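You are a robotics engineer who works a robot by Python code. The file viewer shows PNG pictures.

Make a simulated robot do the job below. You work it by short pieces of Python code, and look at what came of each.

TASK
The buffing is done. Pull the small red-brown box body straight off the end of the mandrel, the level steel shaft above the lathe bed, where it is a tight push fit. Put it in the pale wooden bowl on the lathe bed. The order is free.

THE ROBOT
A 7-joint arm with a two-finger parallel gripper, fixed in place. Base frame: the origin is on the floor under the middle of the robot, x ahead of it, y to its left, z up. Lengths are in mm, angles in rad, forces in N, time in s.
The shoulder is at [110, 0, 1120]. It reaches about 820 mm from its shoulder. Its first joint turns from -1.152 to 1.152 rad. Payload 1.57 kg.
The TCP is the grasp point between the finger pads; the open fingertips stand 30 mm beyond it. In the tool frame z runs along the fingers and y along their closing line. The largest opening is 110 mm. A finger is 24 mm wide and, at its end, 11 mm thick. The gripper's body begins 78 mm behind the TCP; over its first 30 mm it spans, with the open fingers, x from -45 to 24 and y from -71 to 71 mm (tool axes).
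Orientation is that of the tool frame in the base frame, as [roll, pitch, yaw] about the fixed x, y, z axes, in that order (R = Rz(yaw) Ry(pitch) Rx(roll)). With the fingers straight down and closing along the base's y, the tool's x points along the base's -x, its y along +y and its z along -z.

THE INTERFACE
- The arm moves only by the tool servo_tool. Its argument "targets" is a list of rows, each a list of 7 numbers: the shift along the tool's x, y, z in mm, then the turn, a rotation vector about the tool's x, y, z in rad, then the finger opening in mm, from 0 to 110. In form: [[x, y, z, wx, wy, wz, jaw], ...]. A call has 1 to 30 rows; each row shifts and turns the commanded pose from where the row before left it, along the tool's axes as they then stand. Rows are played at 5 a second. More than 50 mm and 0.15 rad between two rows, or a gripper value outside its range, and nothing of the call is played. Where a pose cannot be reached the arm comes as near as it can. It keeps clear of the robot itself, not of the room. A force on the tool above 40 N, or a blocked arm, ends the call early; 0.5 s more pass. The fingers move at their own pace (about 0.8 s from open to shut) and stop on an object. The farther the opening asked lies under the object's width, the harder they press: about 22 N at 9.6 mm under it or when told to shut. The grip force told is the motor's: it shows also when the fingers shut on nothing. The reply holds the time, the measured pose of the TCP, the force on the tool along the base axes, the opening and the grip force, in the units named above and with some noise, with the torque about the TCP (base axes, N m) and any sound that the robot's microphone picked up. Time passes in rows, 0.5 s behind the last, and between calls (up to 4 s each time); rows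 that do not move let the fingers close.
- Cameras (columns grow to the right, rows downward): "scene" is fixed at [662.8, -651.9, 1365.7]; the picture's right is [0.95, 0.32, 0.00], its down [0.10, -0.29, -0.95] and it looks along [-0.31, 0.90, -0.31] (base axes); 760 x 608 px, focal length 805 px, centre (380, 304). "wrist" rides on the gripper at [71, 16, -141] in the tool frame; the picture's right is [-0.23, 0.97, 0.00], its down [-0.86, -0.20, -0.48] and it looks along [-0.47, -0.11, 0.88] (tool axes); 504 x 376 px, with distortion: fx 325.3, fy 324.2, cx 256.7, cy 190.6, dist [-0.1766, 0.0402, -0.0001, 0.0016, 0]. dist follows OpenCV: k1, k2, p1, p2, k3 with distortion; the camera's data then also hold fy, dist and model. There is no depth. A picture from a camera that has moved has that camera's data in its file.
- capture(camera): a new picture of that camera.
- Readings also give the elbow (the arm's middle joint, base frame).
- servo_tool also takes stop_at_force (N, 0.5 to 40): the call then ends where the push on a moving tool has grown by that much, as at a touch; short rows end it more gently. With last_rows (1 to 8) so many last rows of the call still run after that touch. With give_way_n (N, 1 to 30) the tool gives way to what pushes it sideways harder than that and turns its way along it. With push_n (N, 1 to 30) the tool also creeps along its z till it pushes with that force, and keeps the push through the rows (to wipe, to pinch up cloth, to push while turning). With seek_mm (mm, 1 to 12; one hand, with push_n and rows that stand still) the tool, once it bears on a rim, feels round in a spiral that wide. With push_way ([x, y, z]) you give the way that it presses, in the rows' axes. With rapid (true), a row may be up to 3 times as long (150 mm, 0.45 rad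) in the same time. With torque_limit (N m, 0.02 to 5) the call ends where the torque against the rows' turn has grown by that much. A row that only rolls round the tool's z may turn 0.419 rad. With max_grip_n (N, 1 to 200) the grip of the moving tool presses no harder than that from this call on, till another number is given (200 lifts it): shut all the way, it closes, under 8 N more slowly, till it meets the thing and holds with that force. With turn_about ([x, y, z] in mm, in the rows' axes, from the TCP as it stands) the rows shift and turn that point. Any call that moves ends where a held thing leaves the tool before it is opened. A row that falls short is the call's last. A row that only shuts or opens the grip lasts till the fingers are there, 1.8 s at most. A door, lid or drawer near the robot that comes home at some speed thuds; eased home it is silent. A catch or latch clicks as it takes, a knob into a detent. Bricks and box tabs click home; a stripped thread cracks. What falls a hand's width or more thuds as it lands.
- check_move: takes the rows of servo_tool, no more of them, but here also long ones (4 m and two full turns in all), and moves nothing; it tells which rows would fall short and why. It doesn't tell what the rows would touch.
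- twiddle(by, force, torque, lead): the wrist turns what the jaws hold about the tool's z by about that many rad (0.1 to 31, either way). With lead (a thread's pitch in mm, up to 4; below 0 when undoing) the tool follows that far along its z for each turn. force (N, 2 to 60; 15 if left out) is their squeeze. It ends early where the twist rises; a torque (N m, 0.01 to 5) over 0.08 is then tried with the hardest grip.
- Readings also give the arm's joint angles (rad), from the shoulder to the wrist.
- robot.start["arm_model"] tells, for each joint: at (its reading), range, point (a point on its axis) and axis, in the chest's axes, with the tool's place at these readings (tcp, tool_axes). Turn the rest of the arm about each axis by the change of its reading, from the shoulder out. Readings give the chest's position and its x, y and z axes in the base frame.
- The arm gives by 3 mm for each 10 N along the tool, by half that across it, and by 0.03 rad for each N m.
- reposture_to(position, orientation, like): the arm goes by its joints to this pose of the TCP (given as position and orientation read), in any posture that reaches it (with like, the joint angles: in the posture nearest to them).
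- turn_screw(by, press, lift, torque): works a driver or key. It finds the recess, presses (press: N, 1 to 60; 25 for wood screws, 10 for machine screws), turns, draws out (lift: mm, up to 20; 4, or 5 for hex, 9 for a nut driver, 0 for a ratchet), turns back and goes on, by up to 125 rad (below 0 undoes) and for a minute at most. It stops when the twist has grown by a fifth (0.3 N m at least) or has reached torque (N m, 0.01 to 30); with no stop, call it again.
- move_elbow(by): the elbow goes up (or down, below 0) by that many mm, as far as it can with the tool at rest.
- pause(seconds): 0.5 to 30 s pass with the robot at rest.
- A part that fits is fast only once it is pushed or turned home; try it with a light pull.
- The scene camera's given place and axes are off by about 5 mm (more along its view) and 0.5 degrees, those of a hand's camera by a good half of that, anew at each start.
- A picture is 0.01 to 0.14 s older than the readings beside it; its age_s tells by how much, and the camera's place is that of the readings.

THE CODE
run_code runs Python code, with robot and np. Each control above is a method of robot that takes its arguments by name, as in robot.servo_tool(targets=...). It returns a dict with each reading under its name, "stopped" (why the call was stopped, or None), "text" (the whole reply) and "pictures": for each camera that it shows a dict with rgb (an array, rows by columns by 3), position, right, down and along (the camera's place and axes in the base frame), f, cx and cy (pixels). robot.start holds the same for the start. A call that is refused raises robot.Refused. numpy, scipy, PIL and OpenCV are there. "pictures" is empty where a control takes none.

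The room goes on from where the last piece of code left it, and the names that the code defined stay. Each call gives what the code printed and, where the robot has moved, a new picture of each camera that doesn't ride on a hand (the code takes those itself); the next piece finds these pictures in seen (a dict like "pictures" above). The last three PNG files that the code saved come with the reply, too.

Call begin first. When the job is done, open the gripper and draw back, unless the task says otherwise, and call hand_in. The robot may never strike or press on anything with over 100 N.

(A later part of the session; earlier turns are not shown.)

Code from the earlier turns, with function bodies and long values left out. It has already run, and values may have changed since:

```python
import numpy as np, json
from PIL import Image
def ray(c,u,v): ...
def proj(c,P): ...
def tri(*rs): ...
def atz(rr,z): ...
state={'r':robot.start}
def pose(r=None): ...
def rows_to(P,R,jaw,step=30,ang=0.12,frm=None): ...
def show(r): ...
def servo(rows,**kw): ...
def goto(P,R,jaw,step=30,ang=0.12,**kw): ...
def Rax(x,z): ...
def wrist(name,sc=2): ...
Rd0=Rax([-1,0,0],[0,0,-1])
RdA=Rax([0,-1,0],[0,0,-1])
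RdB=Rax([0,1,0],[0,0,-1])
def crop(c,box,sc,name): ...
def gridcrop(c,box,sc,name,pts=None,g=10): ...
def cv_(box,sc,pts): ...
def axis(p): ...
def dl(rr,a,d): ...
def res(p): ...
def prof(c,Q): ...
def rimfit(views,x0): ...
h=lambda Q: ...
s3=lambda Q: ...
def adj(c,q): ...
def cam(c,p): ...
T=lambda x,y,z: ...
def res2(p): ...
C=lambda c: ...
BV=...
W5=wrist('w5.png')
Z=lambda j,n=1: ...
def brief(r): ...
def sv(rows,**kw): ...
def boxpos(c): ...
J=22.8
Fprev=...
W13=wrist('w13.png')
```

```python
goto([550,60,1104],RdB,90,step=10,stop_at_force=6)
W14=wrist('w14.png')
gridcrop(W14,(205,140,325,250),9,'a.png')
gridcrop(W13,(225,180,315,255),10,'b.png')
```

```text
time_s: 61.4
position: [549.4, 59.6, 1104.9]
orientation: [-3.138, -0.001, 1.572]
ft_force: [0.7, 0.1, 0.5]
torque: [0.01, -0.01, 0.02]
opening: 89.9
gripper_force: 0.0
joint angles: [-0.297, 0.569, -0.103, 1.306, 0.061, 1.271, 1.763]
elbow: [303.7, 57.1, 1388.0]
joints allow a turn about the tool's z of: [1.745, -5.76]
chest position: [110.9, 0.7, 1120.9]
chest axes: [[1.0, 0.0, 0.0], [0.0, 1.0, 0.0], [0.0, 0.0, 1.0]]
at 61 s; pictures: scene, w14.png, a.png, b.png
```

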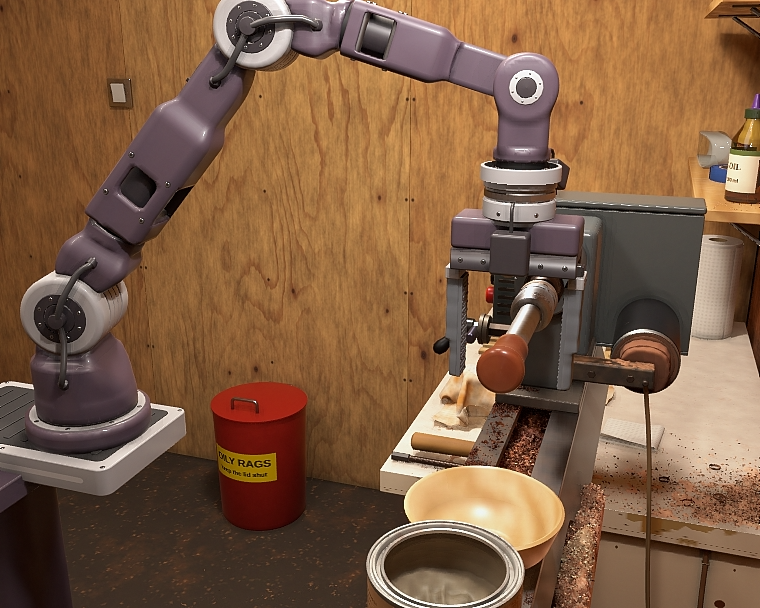

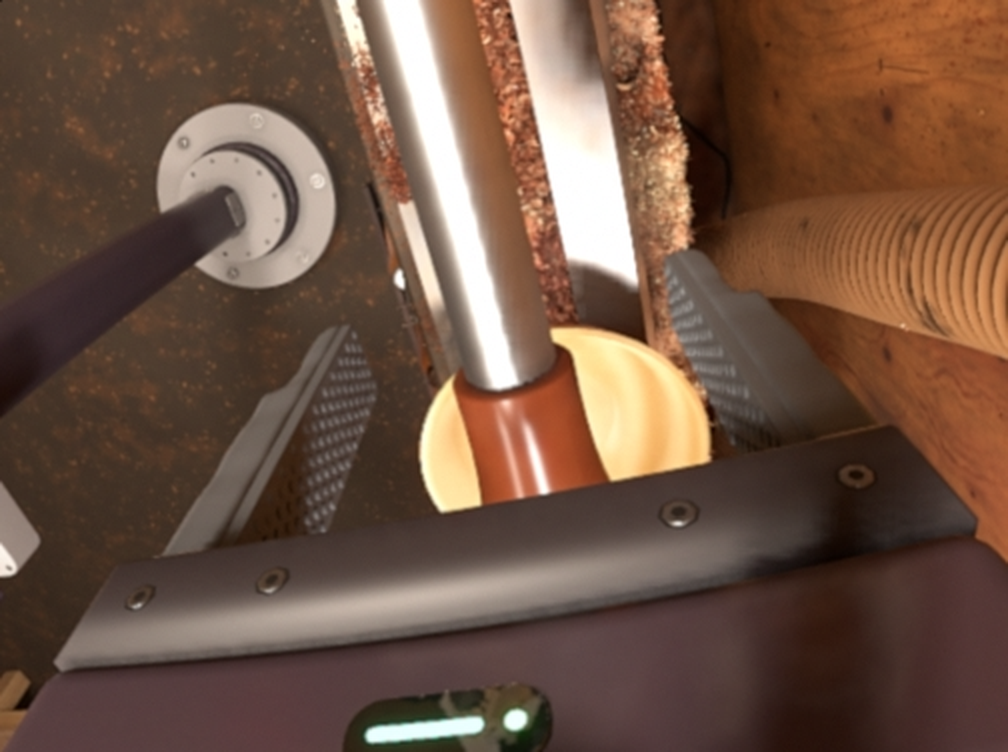

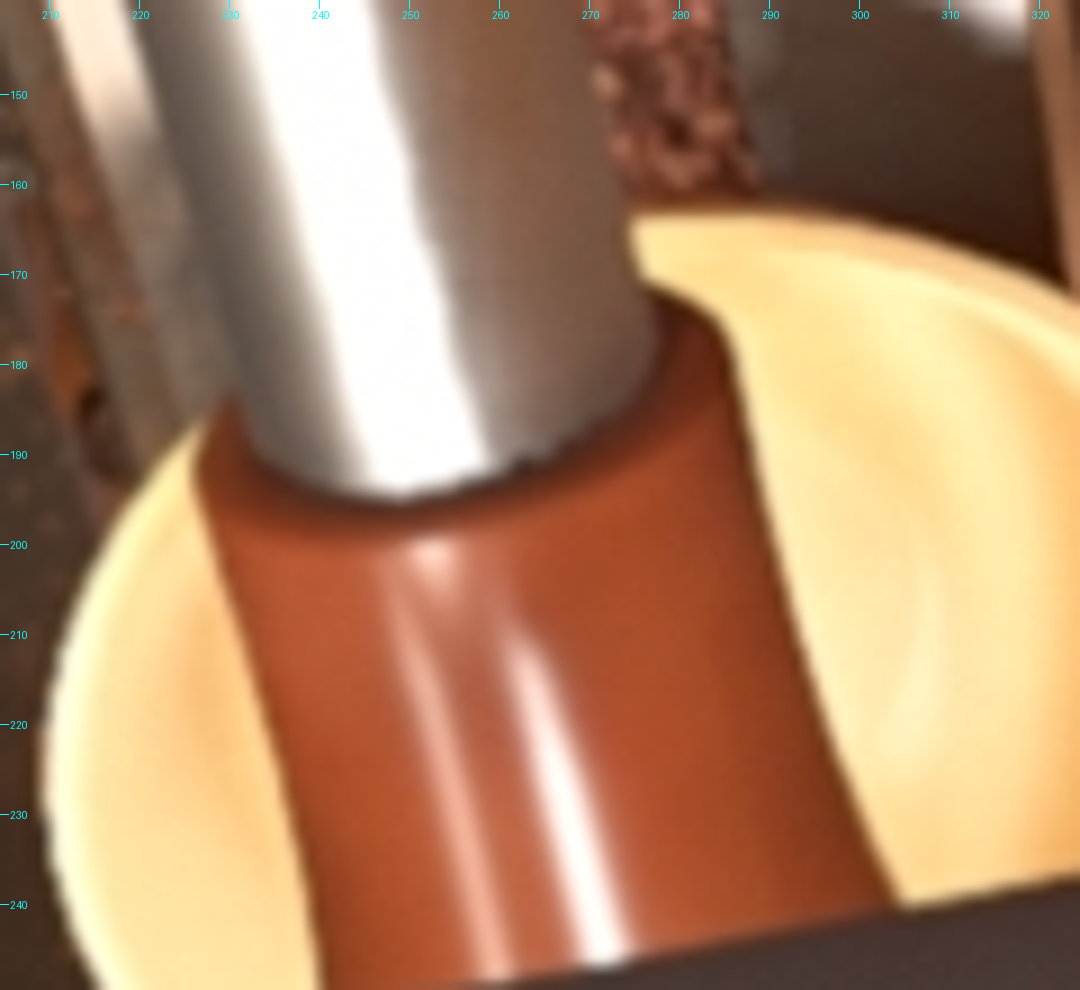

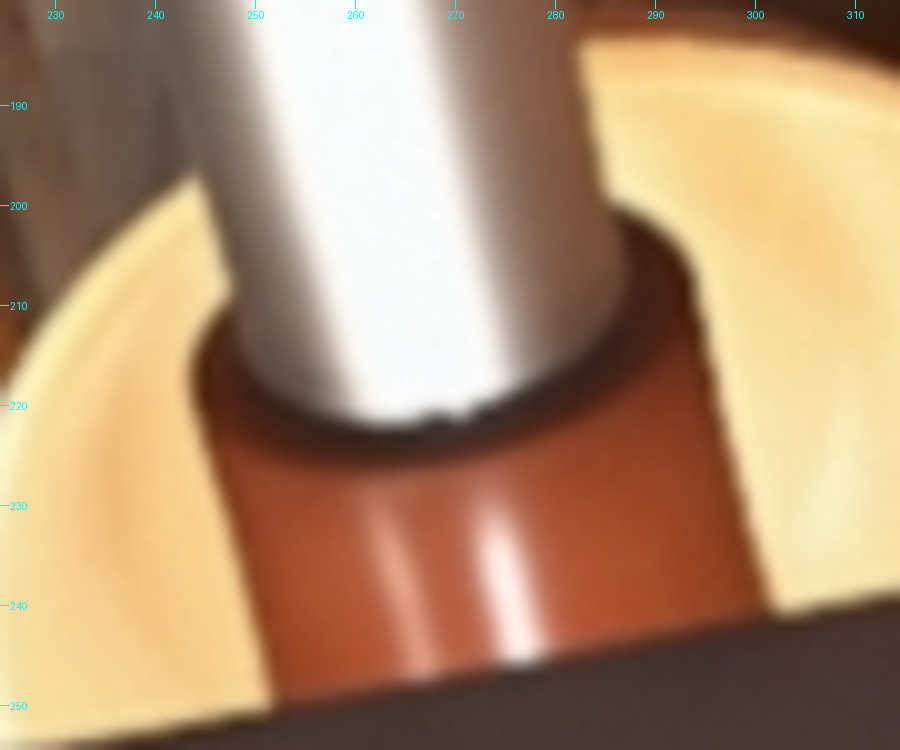

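```python
_p=print
import io,contextlib
def gq(P,R,jaw,step=30,ang=0.12,**kw):
    return sv(rows_to(P,R,jaw,step,ang),**kw)
gq([550,60,1180],RdB,90,step=15)
gq([550,60,1180],Rd0,60)
gq([550,79,1180],RdA,60)
gq([550,79,1106],RdA,60,step=10,stop_at_force=6)
sv([[0,0,0,0,0,0,40],[0,0,0,0,0,0,30]]+Z(30,3))
sv(Z(24.6,6))
W15=wrist('w15.png')
```

```text
None [550.6, 61.6, 1180.8] [-3.14, -0.001, 1.572] F [-0.2, 0.1, -0.7] T [0.0, -0.01, 0.0] 89.9 0.0 []
None [550.1, 59.0, 1179.0] [-3.138, 0.007, 3.141] F [0.1, -0.9, -0.4] T [-0.03, 0.03, -0.01] 60.1 0.1 []
None [550.0, 79.3, 1179.6] [-3.141, 0.003, -1.572] F [-0.4, 0.2, -0.1] T [-0.07, -0.01, 0.01] 60.1 0.1 []
None [548.0, 77.2, 1105.0] [-3.141, 0.004, -1.575] F [0.5, -0.1, -0.2] T [-0.01, 0.0, 0.0] 60.1 0.1 []
None [547.9, 77.5, 1105.1] [-3.138, -0.003, -1.575] F [-0.19, -0.18, 0.04] T [-0.01, 0.0, 0.01] 30.1 0.0 []
None [548.1, 77.4, 1105.1] [-3.138, -0.003, -1.575] F [0.66, 0.03, 0.3] T [0.0, -0.01, 0.01] 25.0 0.0 []
at 76 s; pictures: scene, w15.png
```

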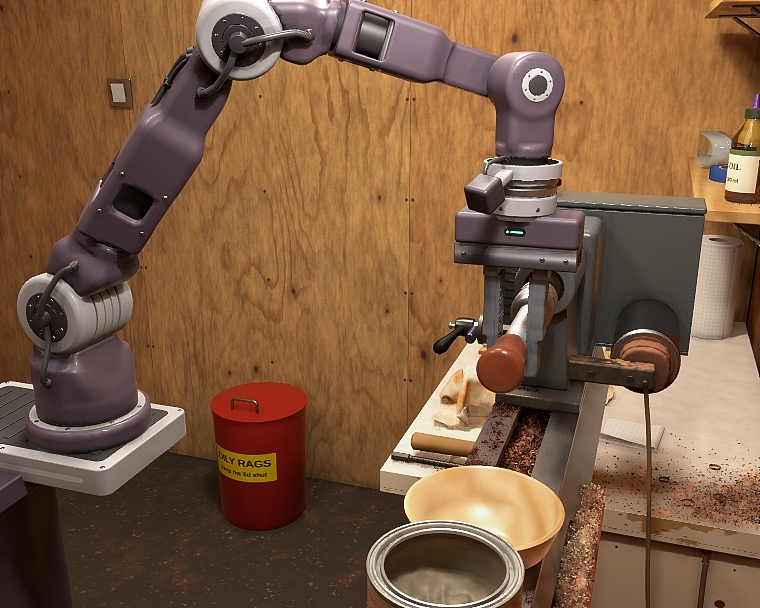

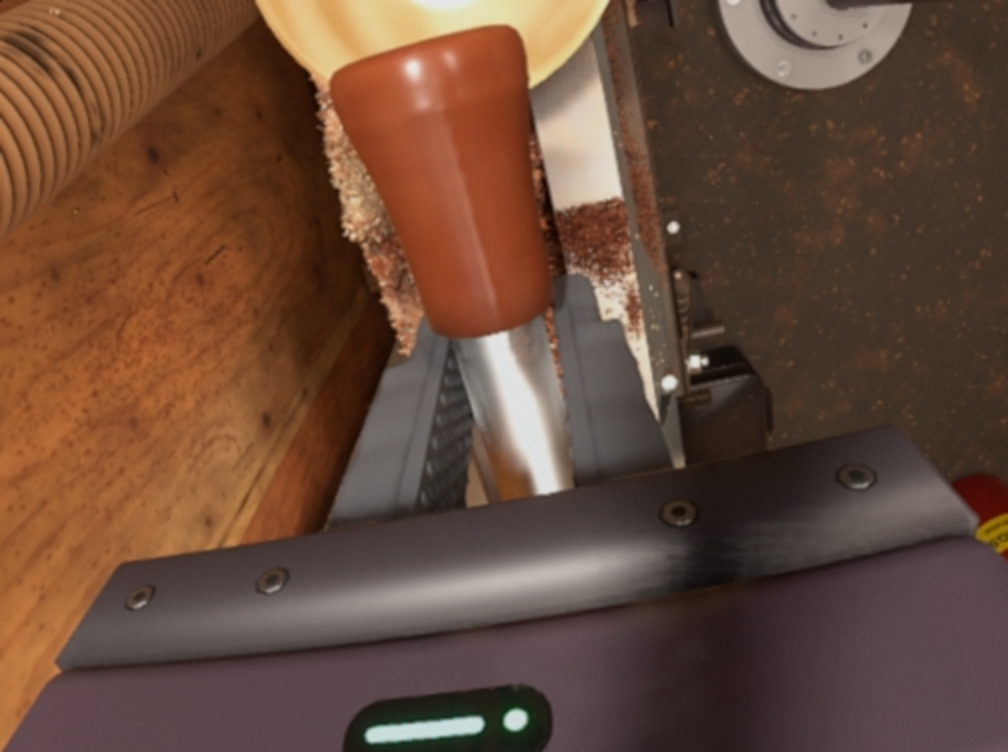

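```python
J=24.6
sv([[0,-0.7,0,0,0,0,J]]+Z(J,2))
def creep(n,J,step=0.6,Fmax=20,k=2):
    Fprev=-9
    for i in range(n):
        r=sv([[step,0,0,0,0,0,J]]*k+Z(J,2))
        b=boxpos(robot.capture(camera='scene')['pictures']['scene']);print('   ',r['ft_force'],b)
        F=r['ft_force'][1]
        if r['stopped'] or F>Fmax or r['opening']>27 or F<Fprev-3.5 or abs(b[1])>0.7:break
        Fprev=F
creep(14,J)
W16=wrist('w16.png')
```

```text
None [549.5, 79.5, 1105.4] [-3.138, -0.003, -1.575] F [0.29, -0.01, 0.11] T [0.03, 0.02, 0.0] 25.0 0.1 []
None [551.1, 78.6, 1107.3] [-3.138, -0.003, -1.575] F [-0.34, 0.06, -0.01] T [0.03, 0.03, 0.01] 25.0 0.1 []
    [-1.2, 0.9, -0.1] (0.0, 0.0, 0.92)
None [550.7, 76.8, 1106.4] [-3.138, -0.003, -1.575] F [-0.27, 0.06, -0.14] T [-0.02, -0.01, 0.0] 25.0 0.1 []
    [0.5, 0.4, 0.0] (0.0, 0.0, 0.92)
None [550.6, 75.9, 1106.9] [-3.138, -0.003, -1.575] F [-1.0, 0.51, 0.29] T [0.02, 0.03, -0.01] 25.1 0.3 []
    [-1.2, 0.1, 0.2] (0.0, 0.0, 0.92)
None [550.8, 74.7, 1106.7] [-3.138, -0.003, -1.575] F [-1.16, 0.76, 0.52] T [-0.03, -0.01, -0.01] 25.4 0.7 []
    [-1.9, 0.9, -0.1] (0.0, 0.0, 0.92)
None [550.5, 72.8, 1107.0] [-3.139, -0.003, -1.572] F [-0.44, 3.06, -0.04] T [-0.01, 0.01, 0.01] 25.0 0.1 []
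    [-0.2, 2.7, 1.0] (0.0, 0.0, 0.92)
None [550.5, 72.8, 1107.0] [-3.139, -0.001, -1.572] F [-2.11, 5.1, -0.5] T [0.02, -0.02, 0.04] 25.0 0.2 []
    [-2.1, 4.8, 0.1] (0.0, 0.0, 0.92)
None [550.4, 72.8, 1106.9] [-3.139, -0.001, -1.57] F [1.34, 6.57, -0.7] T [0.04, -0.01, -0.01] 25.0 0.1 []
    [0.5, 7.5, -0.6] (0.0, 0.0, 0.92)
None [550.4, 72.8, 1107.0] [-3.137, 0.001, -1.57] F [2.04, 10.6, -0.47] T [0.0, 0.01, 0.05] 25.0 0.1 []
    [3.0, 11.9, -0.4] (0.0, 0.0, 0.92)
None [550.4, 72.8, 1107.0] [-3.137, 0.001, -1.57] F [1.98, 11.86, -0.77] T [0.01, -0.03, -0.01] 25.0 0.0 []
    [1.6, 10.8, -0.7] (0.0, 0.0, 0.92)
None [550.4, 72.7, 1107.0] [-3.137, 0.002, -1.57] F [0.54, 15.83, 2.14] T [0.01, 0.03, -0.02] 25.0 0.1 []
    [0.8, 16.0, 3.1] (0.0, 0.0, 0.92)
None [550.4, 72.7, 1107.0] [-3.137, 0.002, -1.57] F [-0.47, 17.93, -0.51] T [0.01, -0.02, -0.03] 25.0 0.1 []
    [0.0, 17.8, -1.1] (0.0, 0.0, 0.92)
None [550.4, 72.7, 1107.0] [-3.136, 0.005, -1.57] F [1.43, 23.81, -0.19] T [0.01, 0.0, -0.01] 25.0 0.1 []
    [2.2, 23.9, -0.3] (0.0, 0.0, 0.92)
at 88 s; pictures: scene, w16.png
```

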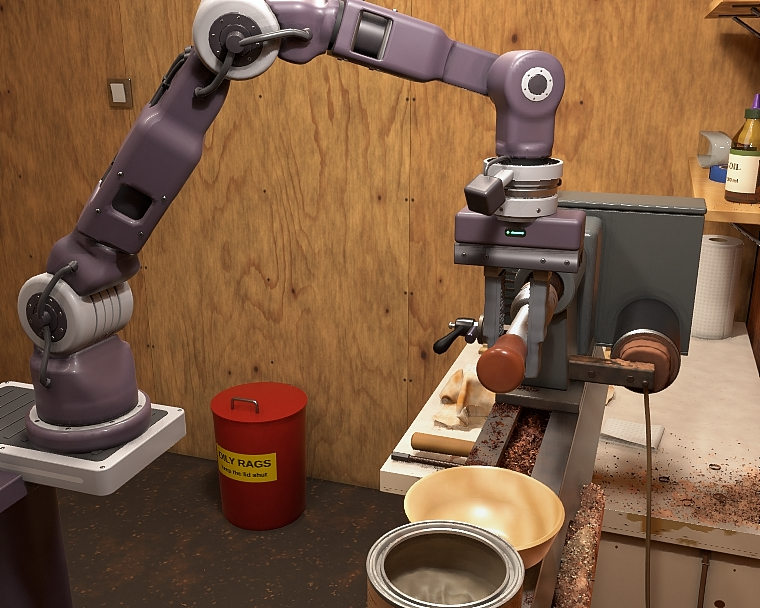

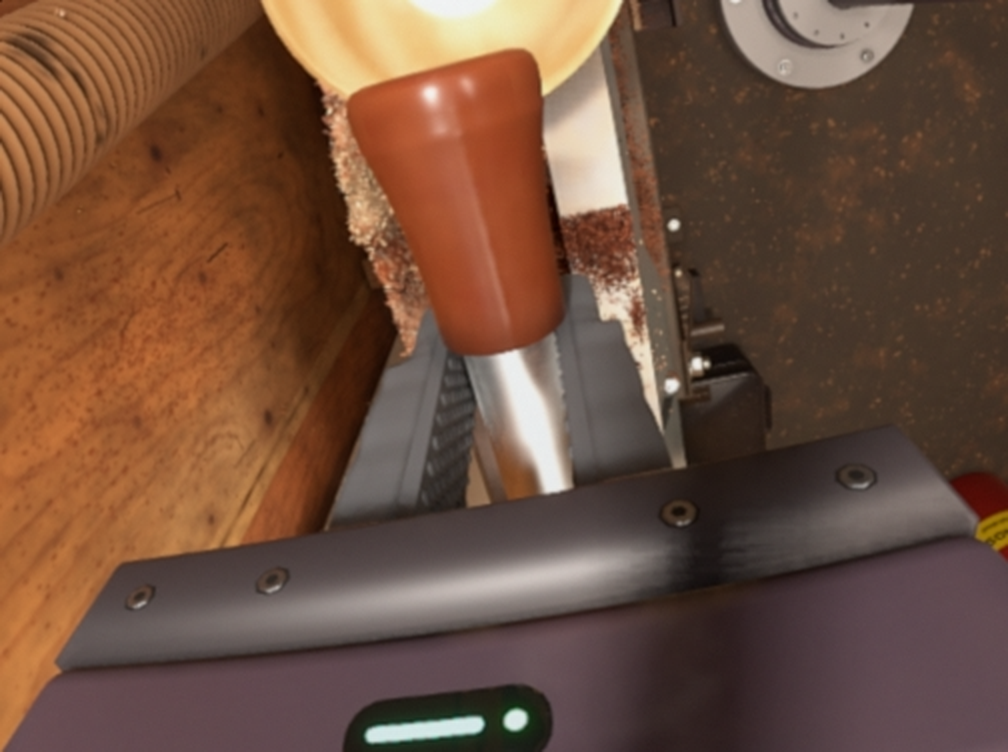

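```python
def creep(n,J,step=0.6,Fmax=20,k=2):
    Fprev=state['r']['ft_force'][1];y0=state['r']['position'][1]
    for i in range(n):
        r=sv([[step,0,0,0,0,0,J]]*k+Z(J,2))
        b=boxpos(robot.capture(camera='scene')['pictures']['scene']);print('   ',r['ft_force'],b)
        F=r['ft_force'][1]
        if r['stopped'] or F>Fmax or r['opening']>27 or F<Fprev-3.5 or y0-r['position'][1]>3:break
        Fprev=F
creep(12,J,0.4,35)
W17=wrist('w17.png')
```

```text
None [550.9, 62.4, 1106.0] [-3.137, -0.005, -1.574] F [-0.88, 0.23, -0.34] T [-0.03, 0.02, 0.0] 25.1 0.2 ['heard: pop']
    [0.8, 1.1, -0.4] (-3.2, 5.0, 0.82)
at 89 s; pictures: scene, w17.png
```

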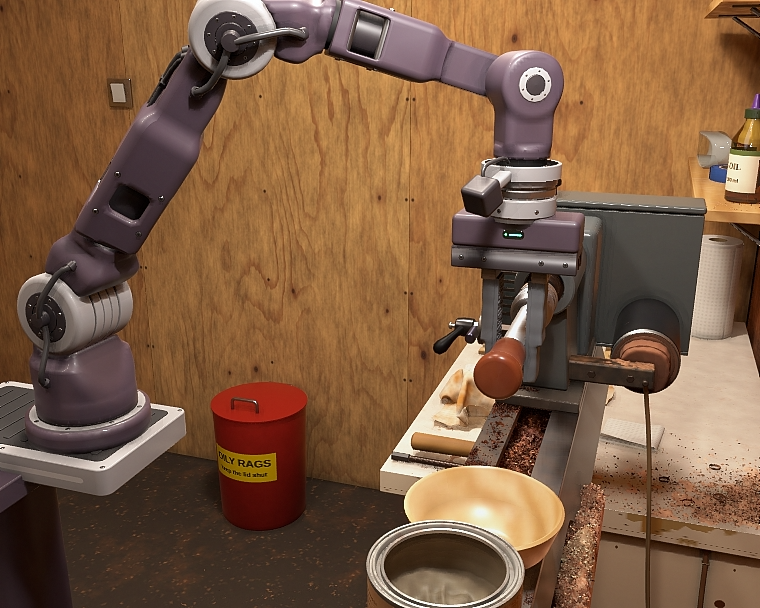

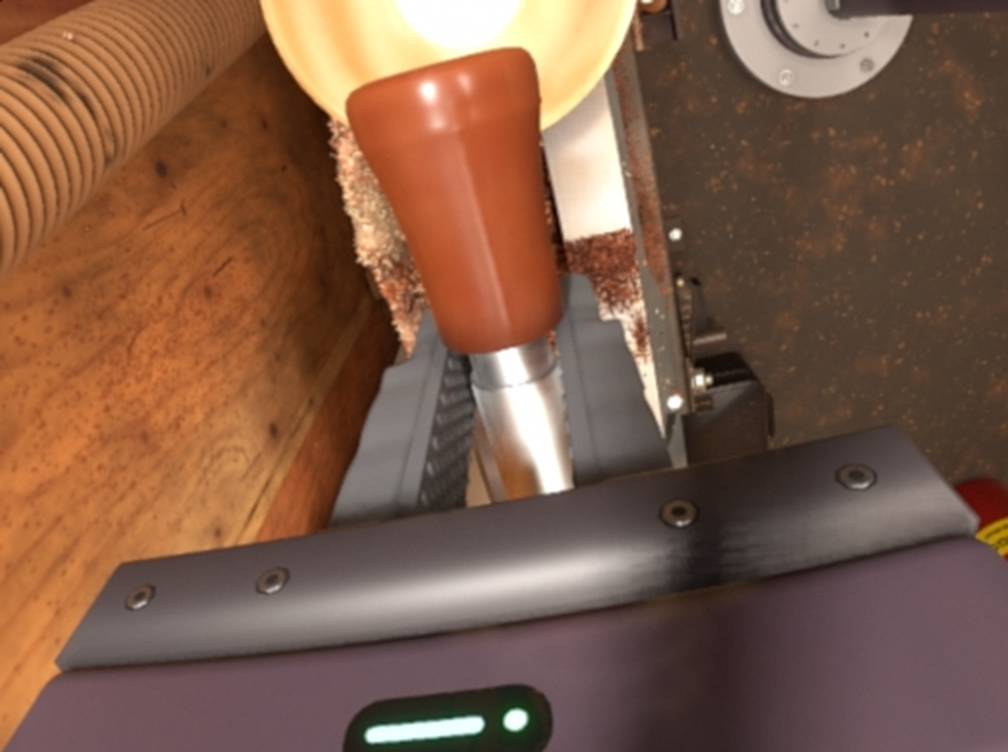

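```python
sv([[-1,0,0,0,0,0,J]]*2+Z(J,1))
sv(Z(56,5))
gq([550,36,1116],RdA,56,step=6,stop_at_force=4)
r=robot.pause(seconds=0.6);state['r']=r;brief(r)
W18=wrist('w18.png')
im=np.concatenate([c['rgb'][60:260,170:330] for c in (W5,W18)],1)
Image.fromarray(im).resize((im.shape[1]*4,im.shape[0]*4),Image.BICUBIC).save('a.png')
```

```text
None [550.5, 64.7, 1106.4] [-3.137, -0.005, -1.574] F [-1.2, -0.6, -0.4] T [0.05, 0.01, 0.01] 25.1 0.1 []
None [550.5, 64.8, 1106.4] [-3.137, -0.005, -1.574] F [-0.22, -0.22, 0.06] T [0.01, 0.01, 0.01] 55.8 0.1 []
None [551.3, 38.0, 1117.1] [3.14, 0.005, -1.575] F [-0.8, 0.1, 0.1] T [0.01, -0.01, 0.06] 55.8 0.1 []
None [551.3, 38.1, 1117.0] [3.14, 0.003, -1.575] F [0.09, 0.01, -0.33] T [-0.01, -0.01, 0.0] 55.8 0.1 []
at 93 s; pictures: scene, w18.png, a.png
```

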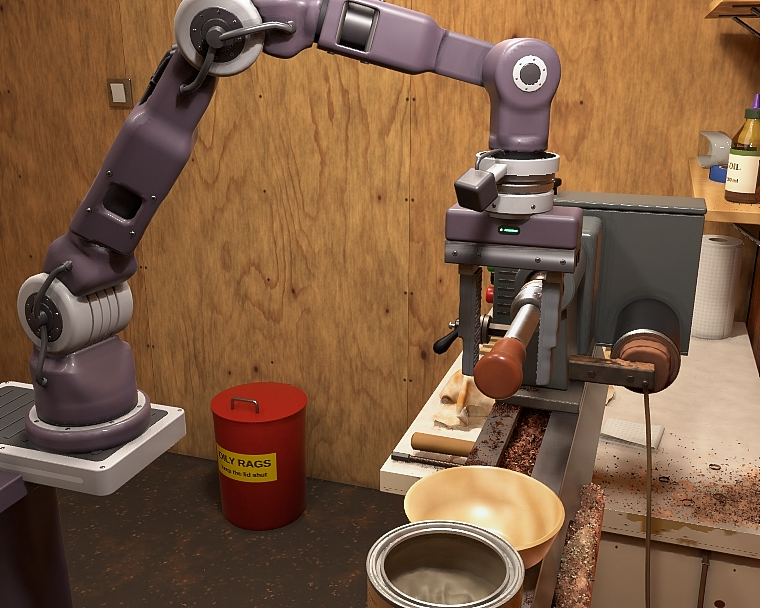

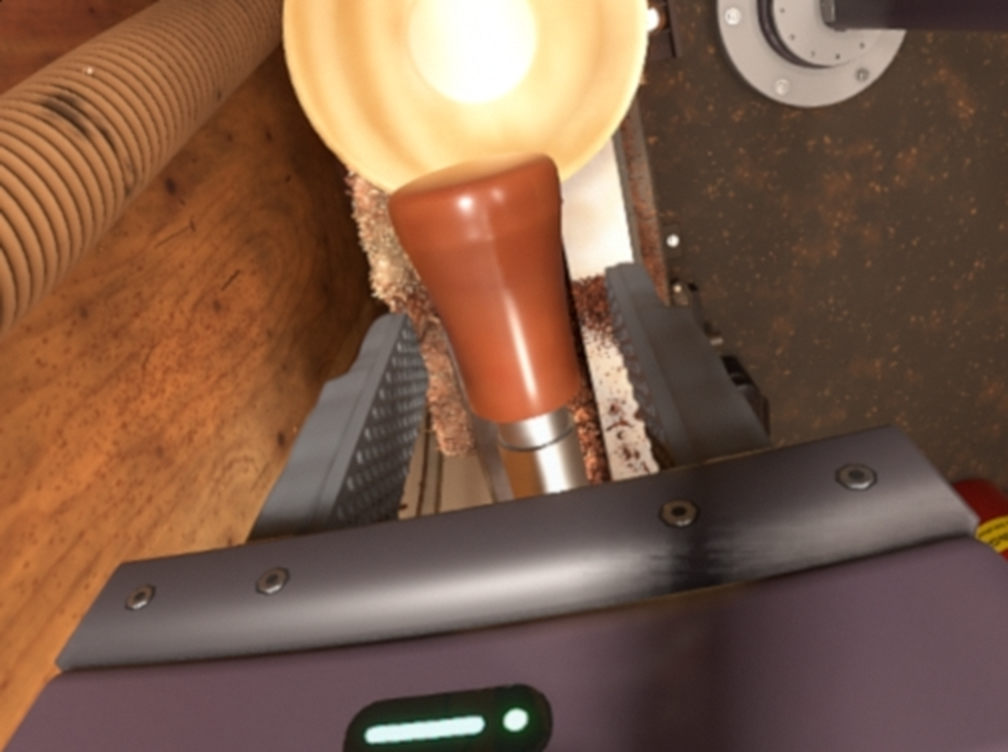

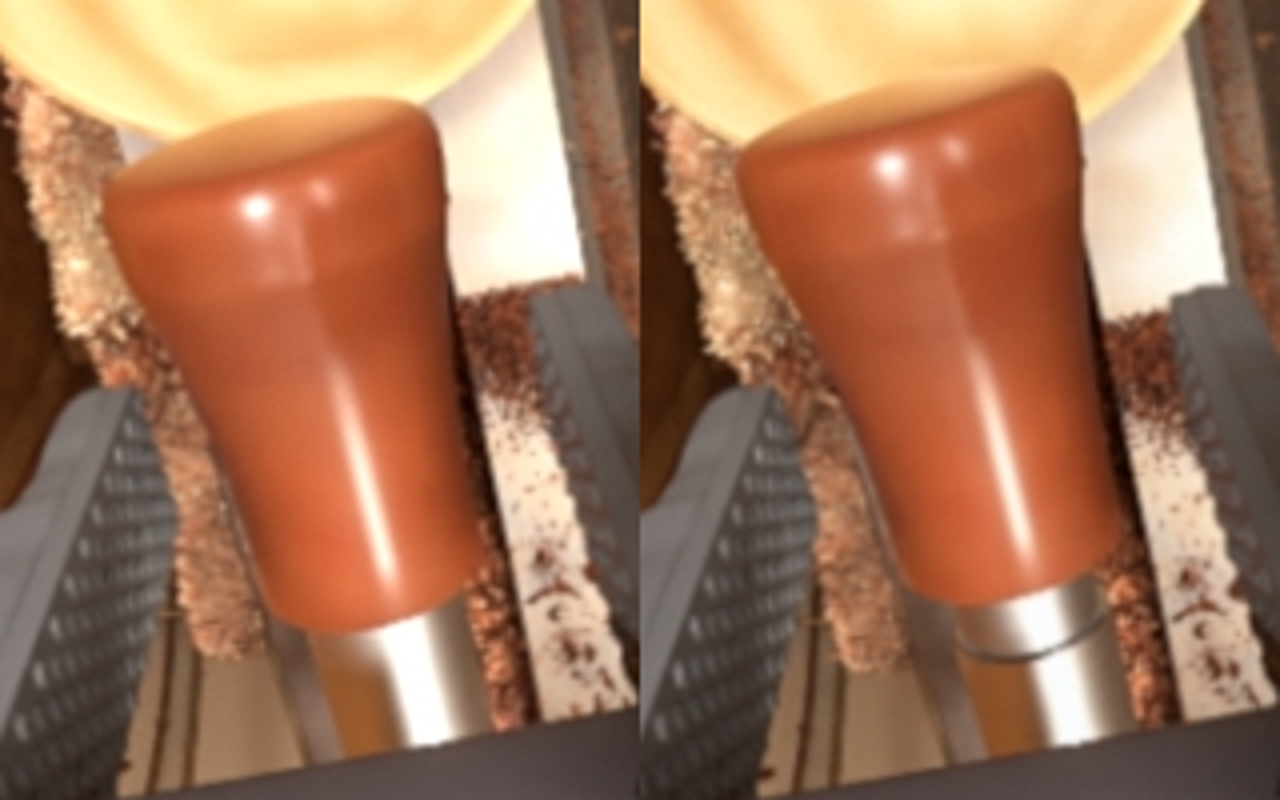

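```python
sv([[1.5,0.3,0,0,0,0,48],[1.5,0.3,0,0,0,0,40]]+Z(40,3))
sv(Z(0,7))
for i in range(4):
    r=sv([[1.5,0,0,0,0,0,0]]*4+Z(0,2))
    if r['stopped'] or np.linalg.norm(r['ft_force'])>10:break
W19=wrist('w19.png')
```

```text
None [550.2, 34.2, 1116.1] [3.14, 0.003, -1.575] F [-0.03, -0.14, -0.41] T [-0.01, -0.01, 0.02] 39.8 0.4 []
None [549.7, 33.0, 1116.0] [3.14, 0.003, -1.575] F [-0.37, -0.2, -0.1] T [-0.03, 0.0, 0.02] 32.6 22.7 []
None [549.5, 28.4, 1115.1] [3.14, 0.003, -1.575] F [-0.02, 0.26, -0.2] T [0.04, 0.04, 0.0] 32.4 21.6 []
None [549.9, 22.6, 1115.4] [3.14, 0.003, -1.575] F [1.24, 0.62, -0.26] T [0.02, 0.0, 0.0] 32.4 22.5 []
None [549.2, 16.2, 1116.1] [-3.141, 0.003, -1.575] F [1.41, 0.54, 0.11] T [0.06, 0.01, -0.01] 32.4 21.9 []
None [550.0, 8.7, 1116.9] [3.14, 0.003, -1.575] F [0.22, 0.06, 0.21] T [0.01, 0.02, 0.04] 32.4 22.2 []
at 101 s; pictures: scene, w19.png
```

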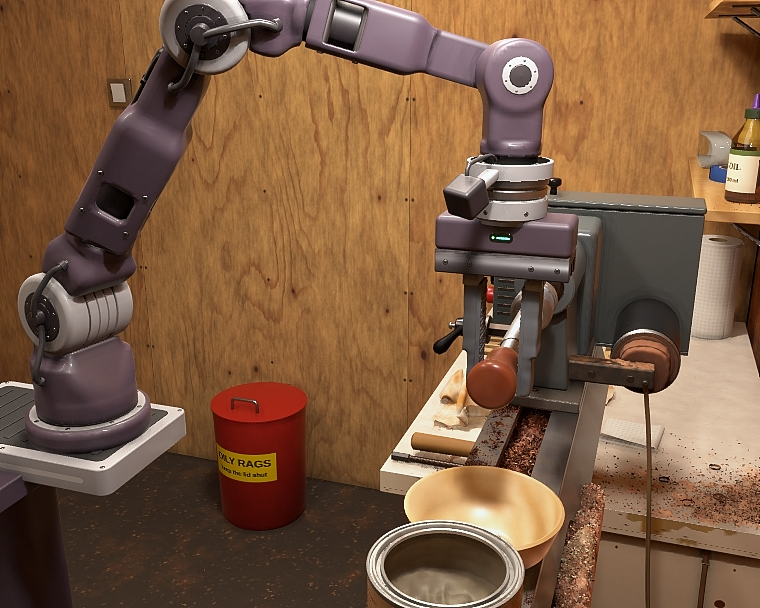

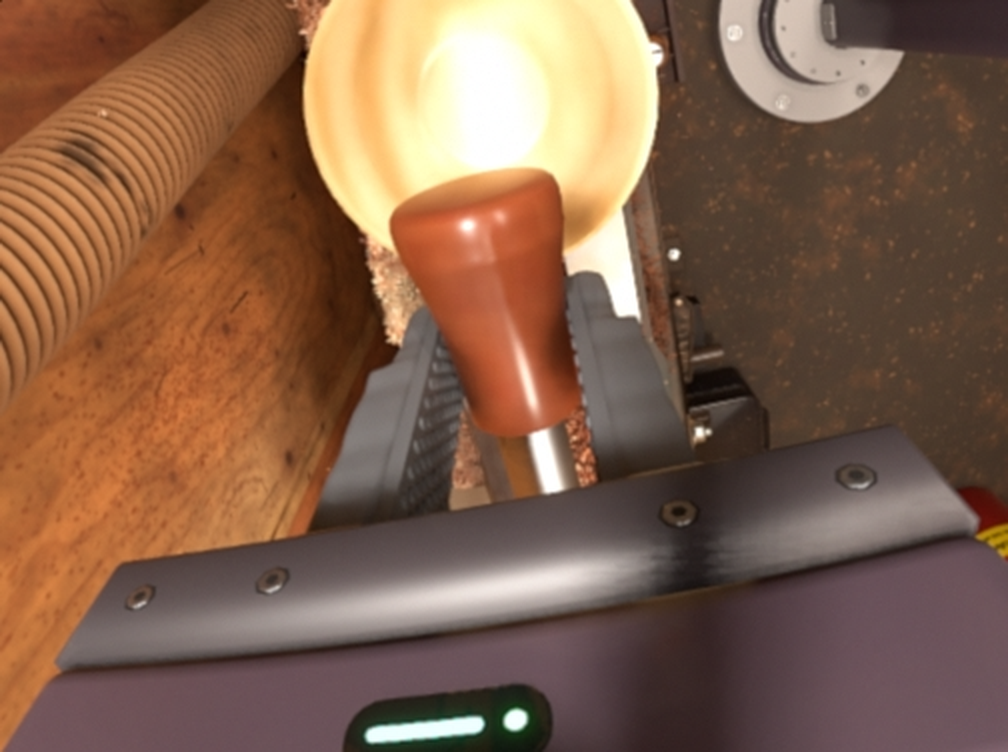

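```python
for i in range(4):
    r=sv([[2,0,0,0,0,0,0]]*4+Z(0,2))
    if r['stopped'] or np.linalg.norm(r['ft_force'])>8:break
W20=wrist('w20.png')
S20=robot.capture(camera='scene')['pictures']['scene']
gridcrop(S20,(430,290,580,440),6,'a.png')
```

```text
None [550.2, 1.8, 1114.0] [3.14, 0.003, -1.575] F [0.3, 0.03, 0.07] T [0.02, 0.03, 0.0] 32.4 22.0 []
None [549.7, -6.7, 1116.5] [3.14, 0.003, -1.575] F [0.14, -0.05, -0.15] T [0.02, -0.03, 0.01] 32.4 21.8 []
None [550.2, -14.2, 1115.5] [3.14, 0.003, -1.575] F [0.0, -0.58, -0.08] T [-0.04, -0.01, 0.02] 32.4 21.5 []
None [550.3, -23.2, 1116.0] [3.14, 0.003, -1.575] F [0.05, 0.12, -0.37] T [-0.01, 0.03, 0.01] 32.4 22.2 []
at 107 s; pictures: scene, w20.png, a.png
```

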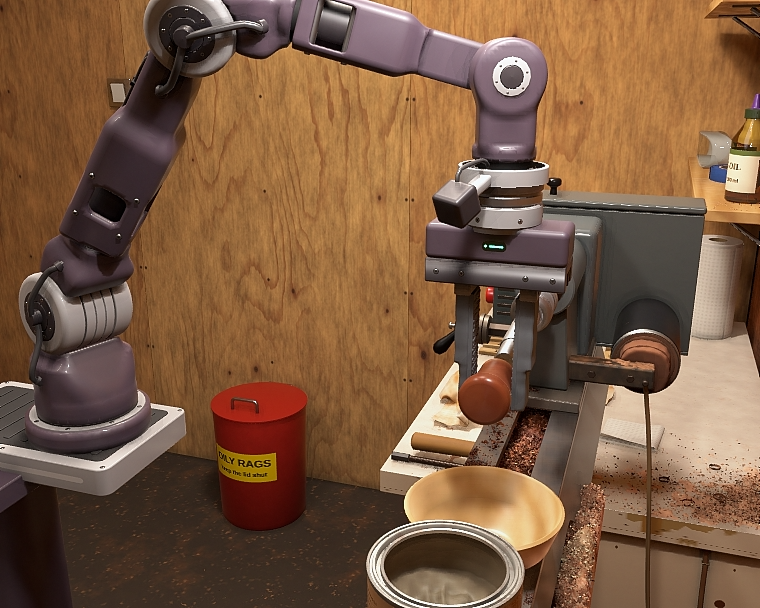

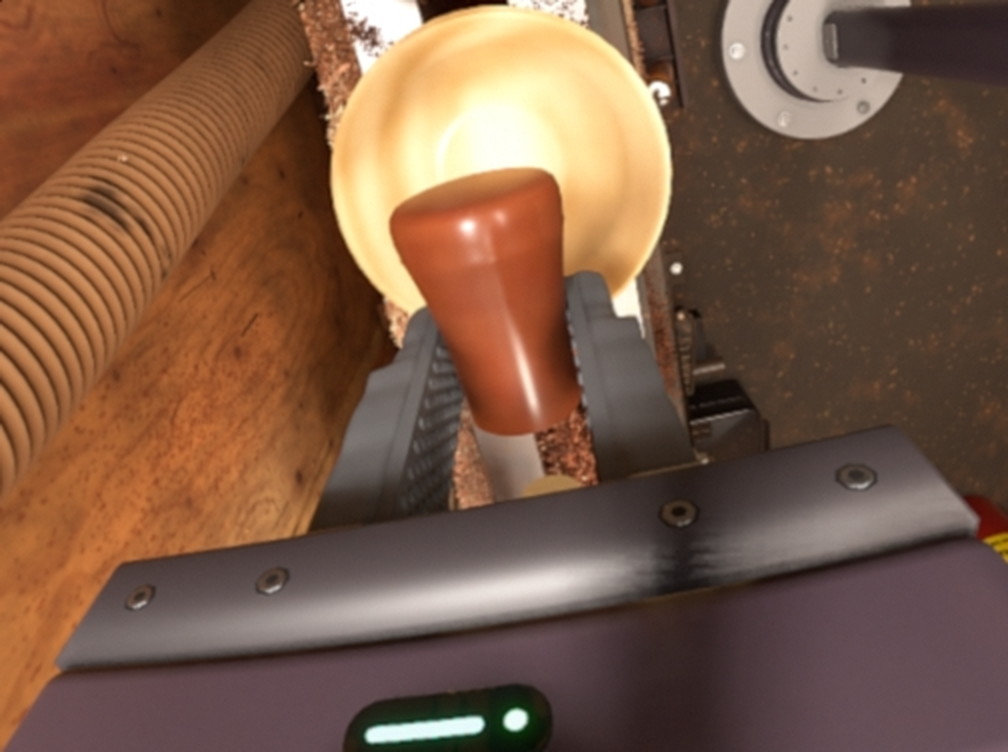

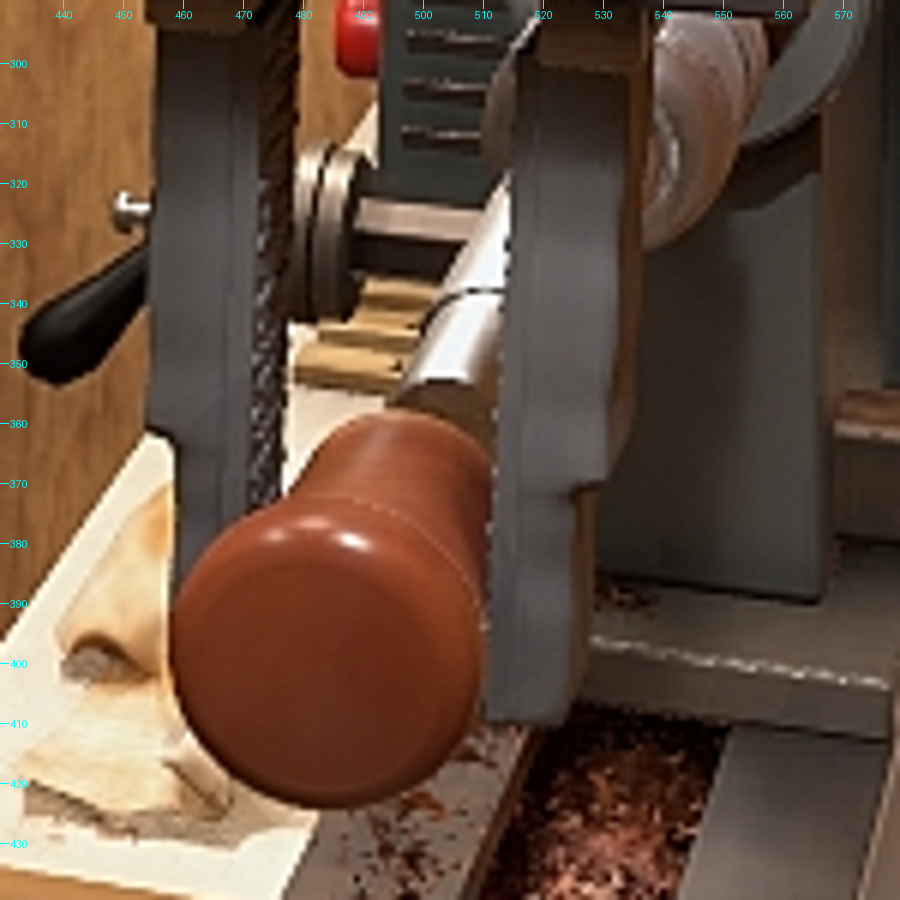

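```python
print('mandrel end',atz(ray(C(W20),275,238),1093),atz(ray(C(S20),*cv_((430,290),6,[(445,379)])[0]),1115))
BV2=BV+[(W20,h([(331,175),(490,6),(671,165),(385,50),(600,40),(640,290),(385,290)]))]
print('bowl',rimfit([(C(c),Q) for c,Q in BV2],[553,-42,983,70]))
al=np.radians(10)
Rp=Rax([0,-np.cos(al),-np.sin(al)],[0,np.sin(al),-np.cos(al)])
gq([551,-36,1116],RdA,0,step=4)
gq([551,-36,1110],Rp,0,step=4,ang=0.03)
print(robot.check_move(targets=rows_to([551,-36,985],Rp,0))['text'])
gq([551,-36,1050],Rp,0,step=6,stop_at_force=4)
W21=wrist('w21.png')
```

```text
mandrel end [ 550.632   27.62  1093.   ] [ 550.999   17.089 1115.   ]
bowl (array([551.155, -44.279, 998.03 ,  68.056]), array([-0.7,  0.2, -1.2,  0.8, -1.1,  0.8, -1.2,  0.2,  0.3, -2. ,  2.5,
       -1.2,  0.1,  0.4,  0.7,  0.9, -0. , -0.3,  2.4,  0.5, -0.5, -1.1,
       -0.6, -0.8, -1.8,  5. , -2.2]))
None [551.5, -33.7, 1115.4] [-3.142, 0.004, -1.567] F [-0.4, -0.2, 0.0] T [0.03, -0.01, 0.02] 32.4 21.7 []
None [550.4, -38.4, 1110.6] [3.138, 0.173, -1.573] F [0.1, 0.1, 0.2] T [0.01, 0.02, 0.04] 32.4 21.9 []
every row is in reach
None [551.1, -33.3, 1048.2] [-3.139, 0.175, -1.572] F [0.4, -0.4, 0.5] T [0.03, 0.0, 0.03] 32.4 21.9 []
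at 112 s; pictures: scene, w21.png
```

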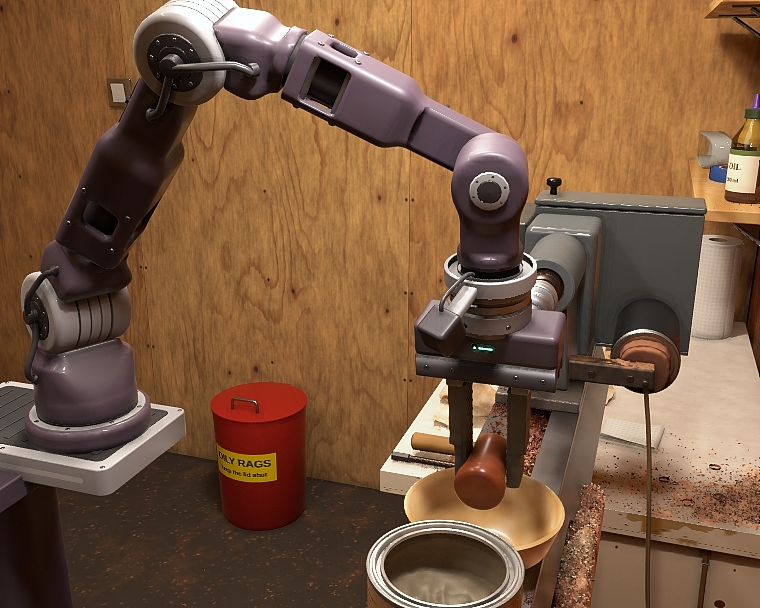

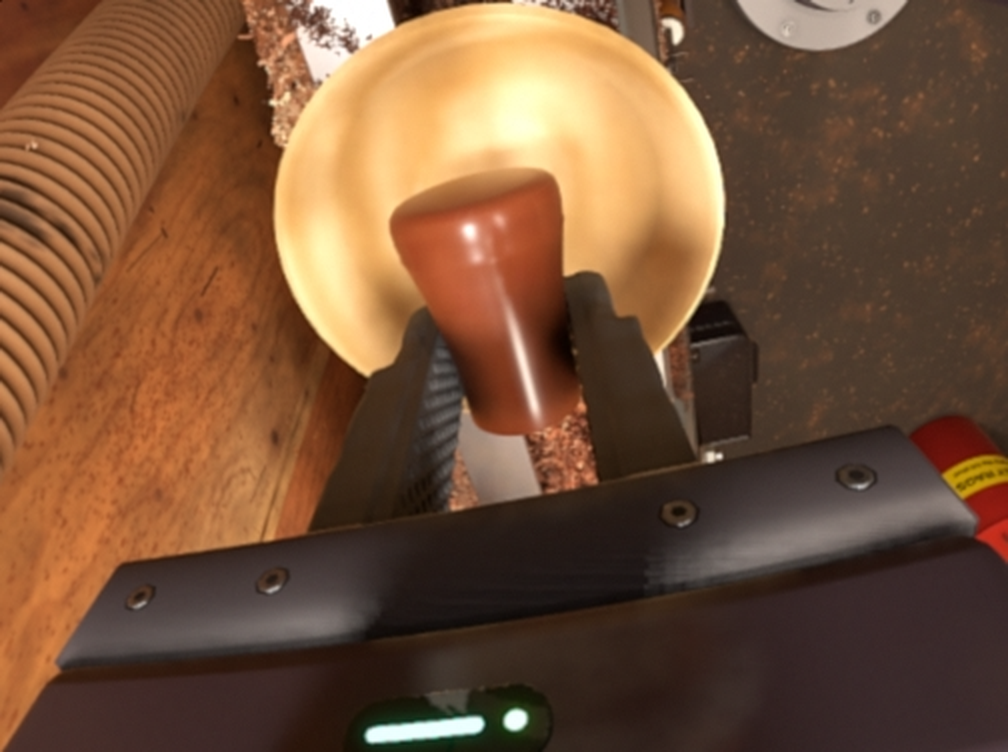

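```python
gq([551,-33,1010],Rp,0,step=4,stop_at_force=3)
if not state['r']['stopped']:
    gq([551,-33,975],Rp,0,step=1.3,stop_at_force=2.5)
r=robot.pause(seconds=0.8);state['r']=r;brief(r)
W22=wrist('w22.png')
S22=robot.capture(camera='scene')['pictures']['scene']
gridcrop(S22,(380,380,600,600),5,'a.png')
```

```text
None [552.2, -33.6, 1010.3] [-3.141, 0.176, -1.564] F [0.1, -0.4, -0.5] T [0.01, 0.01, -0.02] 32.4 21.7 []
stopped in row 18: the force on the tool changed by as much as was asked; the commanded pose now lies on the row's line, as far along as the tool got [549.9, -34.5, 992.3] [-3.138, 0.174, -1.567] F [-0.2, -0.4, -0.6] T [0.03, -0.03, 0.0] 32.4 21.9 []
None [549.9, -34.5, 992.3] [-3.138, 0.174, -1.567] F [-0.19, -0.29, -0.06] T [-0.03, -0.01, 0.0] 32.4 22.2 []
at 119 s; pictures: scene, w22.png, a.png
```

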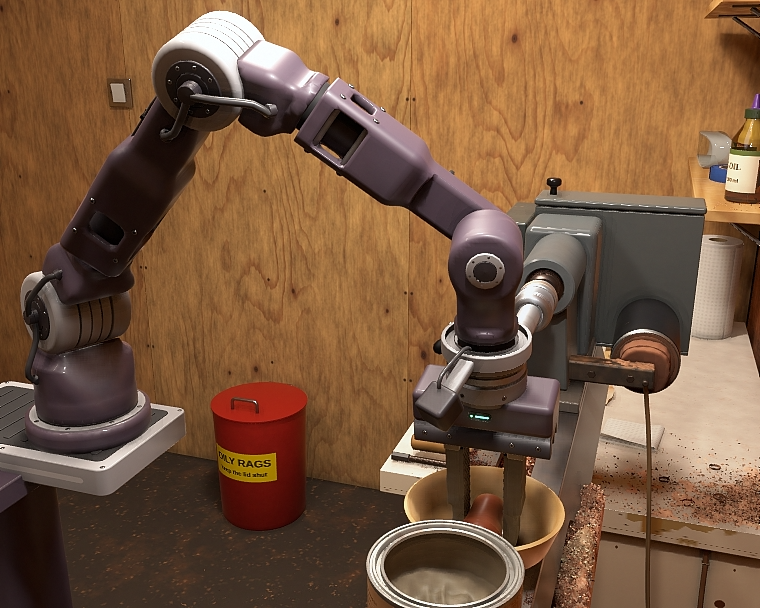

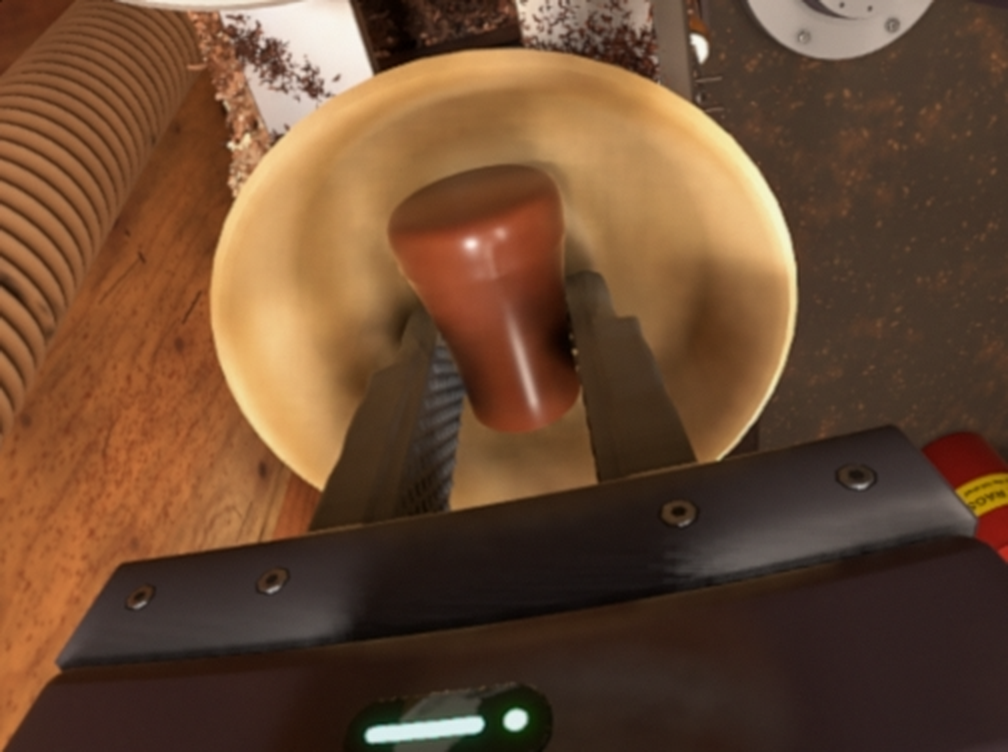

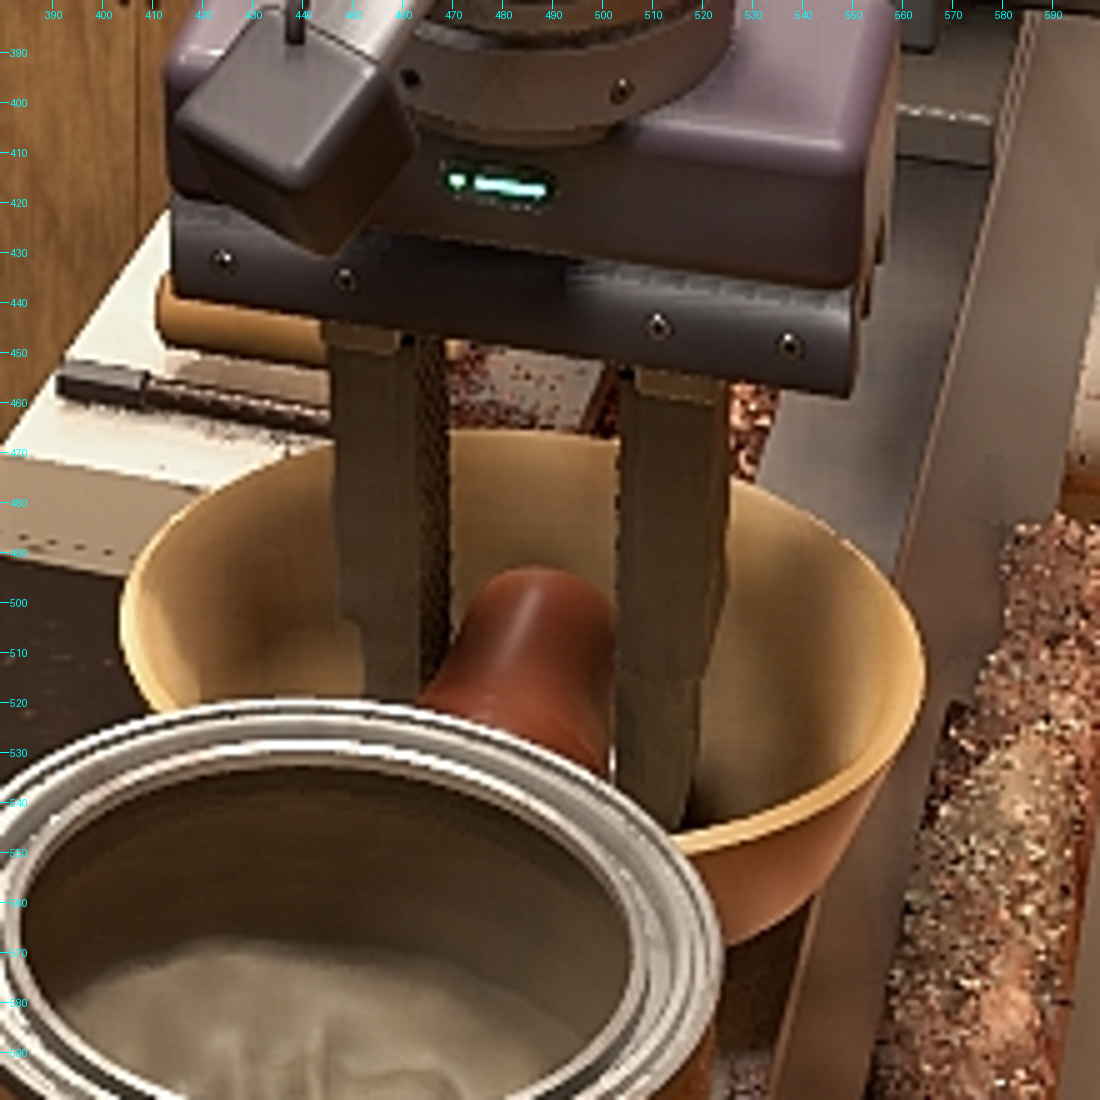

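```python
sv(Z(39,7))
W23=wrist('w23.png')
p,_=pose()
gq(p+[0,0,6],Rp,44,step=1.5)
gq([551,-36,1060],Rp,44,step=5,stop_at_force=5)
W24=wrist('w24.png')
```

```text
None [551.1, -34.5, 993.3] [3.136, 0.172, -1.57] F [0.09, -0.59, 1.77] T [-0.02, -0.03, 0.01] 38.8 0.2 []
None [550.5, -32.9, 996.5] [-3.137, 0.175, -1.566] F [-0.5, -0.3, 0.0] T [-0.01, -0.01, 0.01] 44.0 0.1 []
None [550.1, -37.5, 1063.8] [-3.137, 0.176, -1.576] F [-0.1, 0.1, 0.1] T [0.01, 0.02, -0.01] 44.0 0.1 []
at 125 s; pictures: scene, w23.png, w24.png
```

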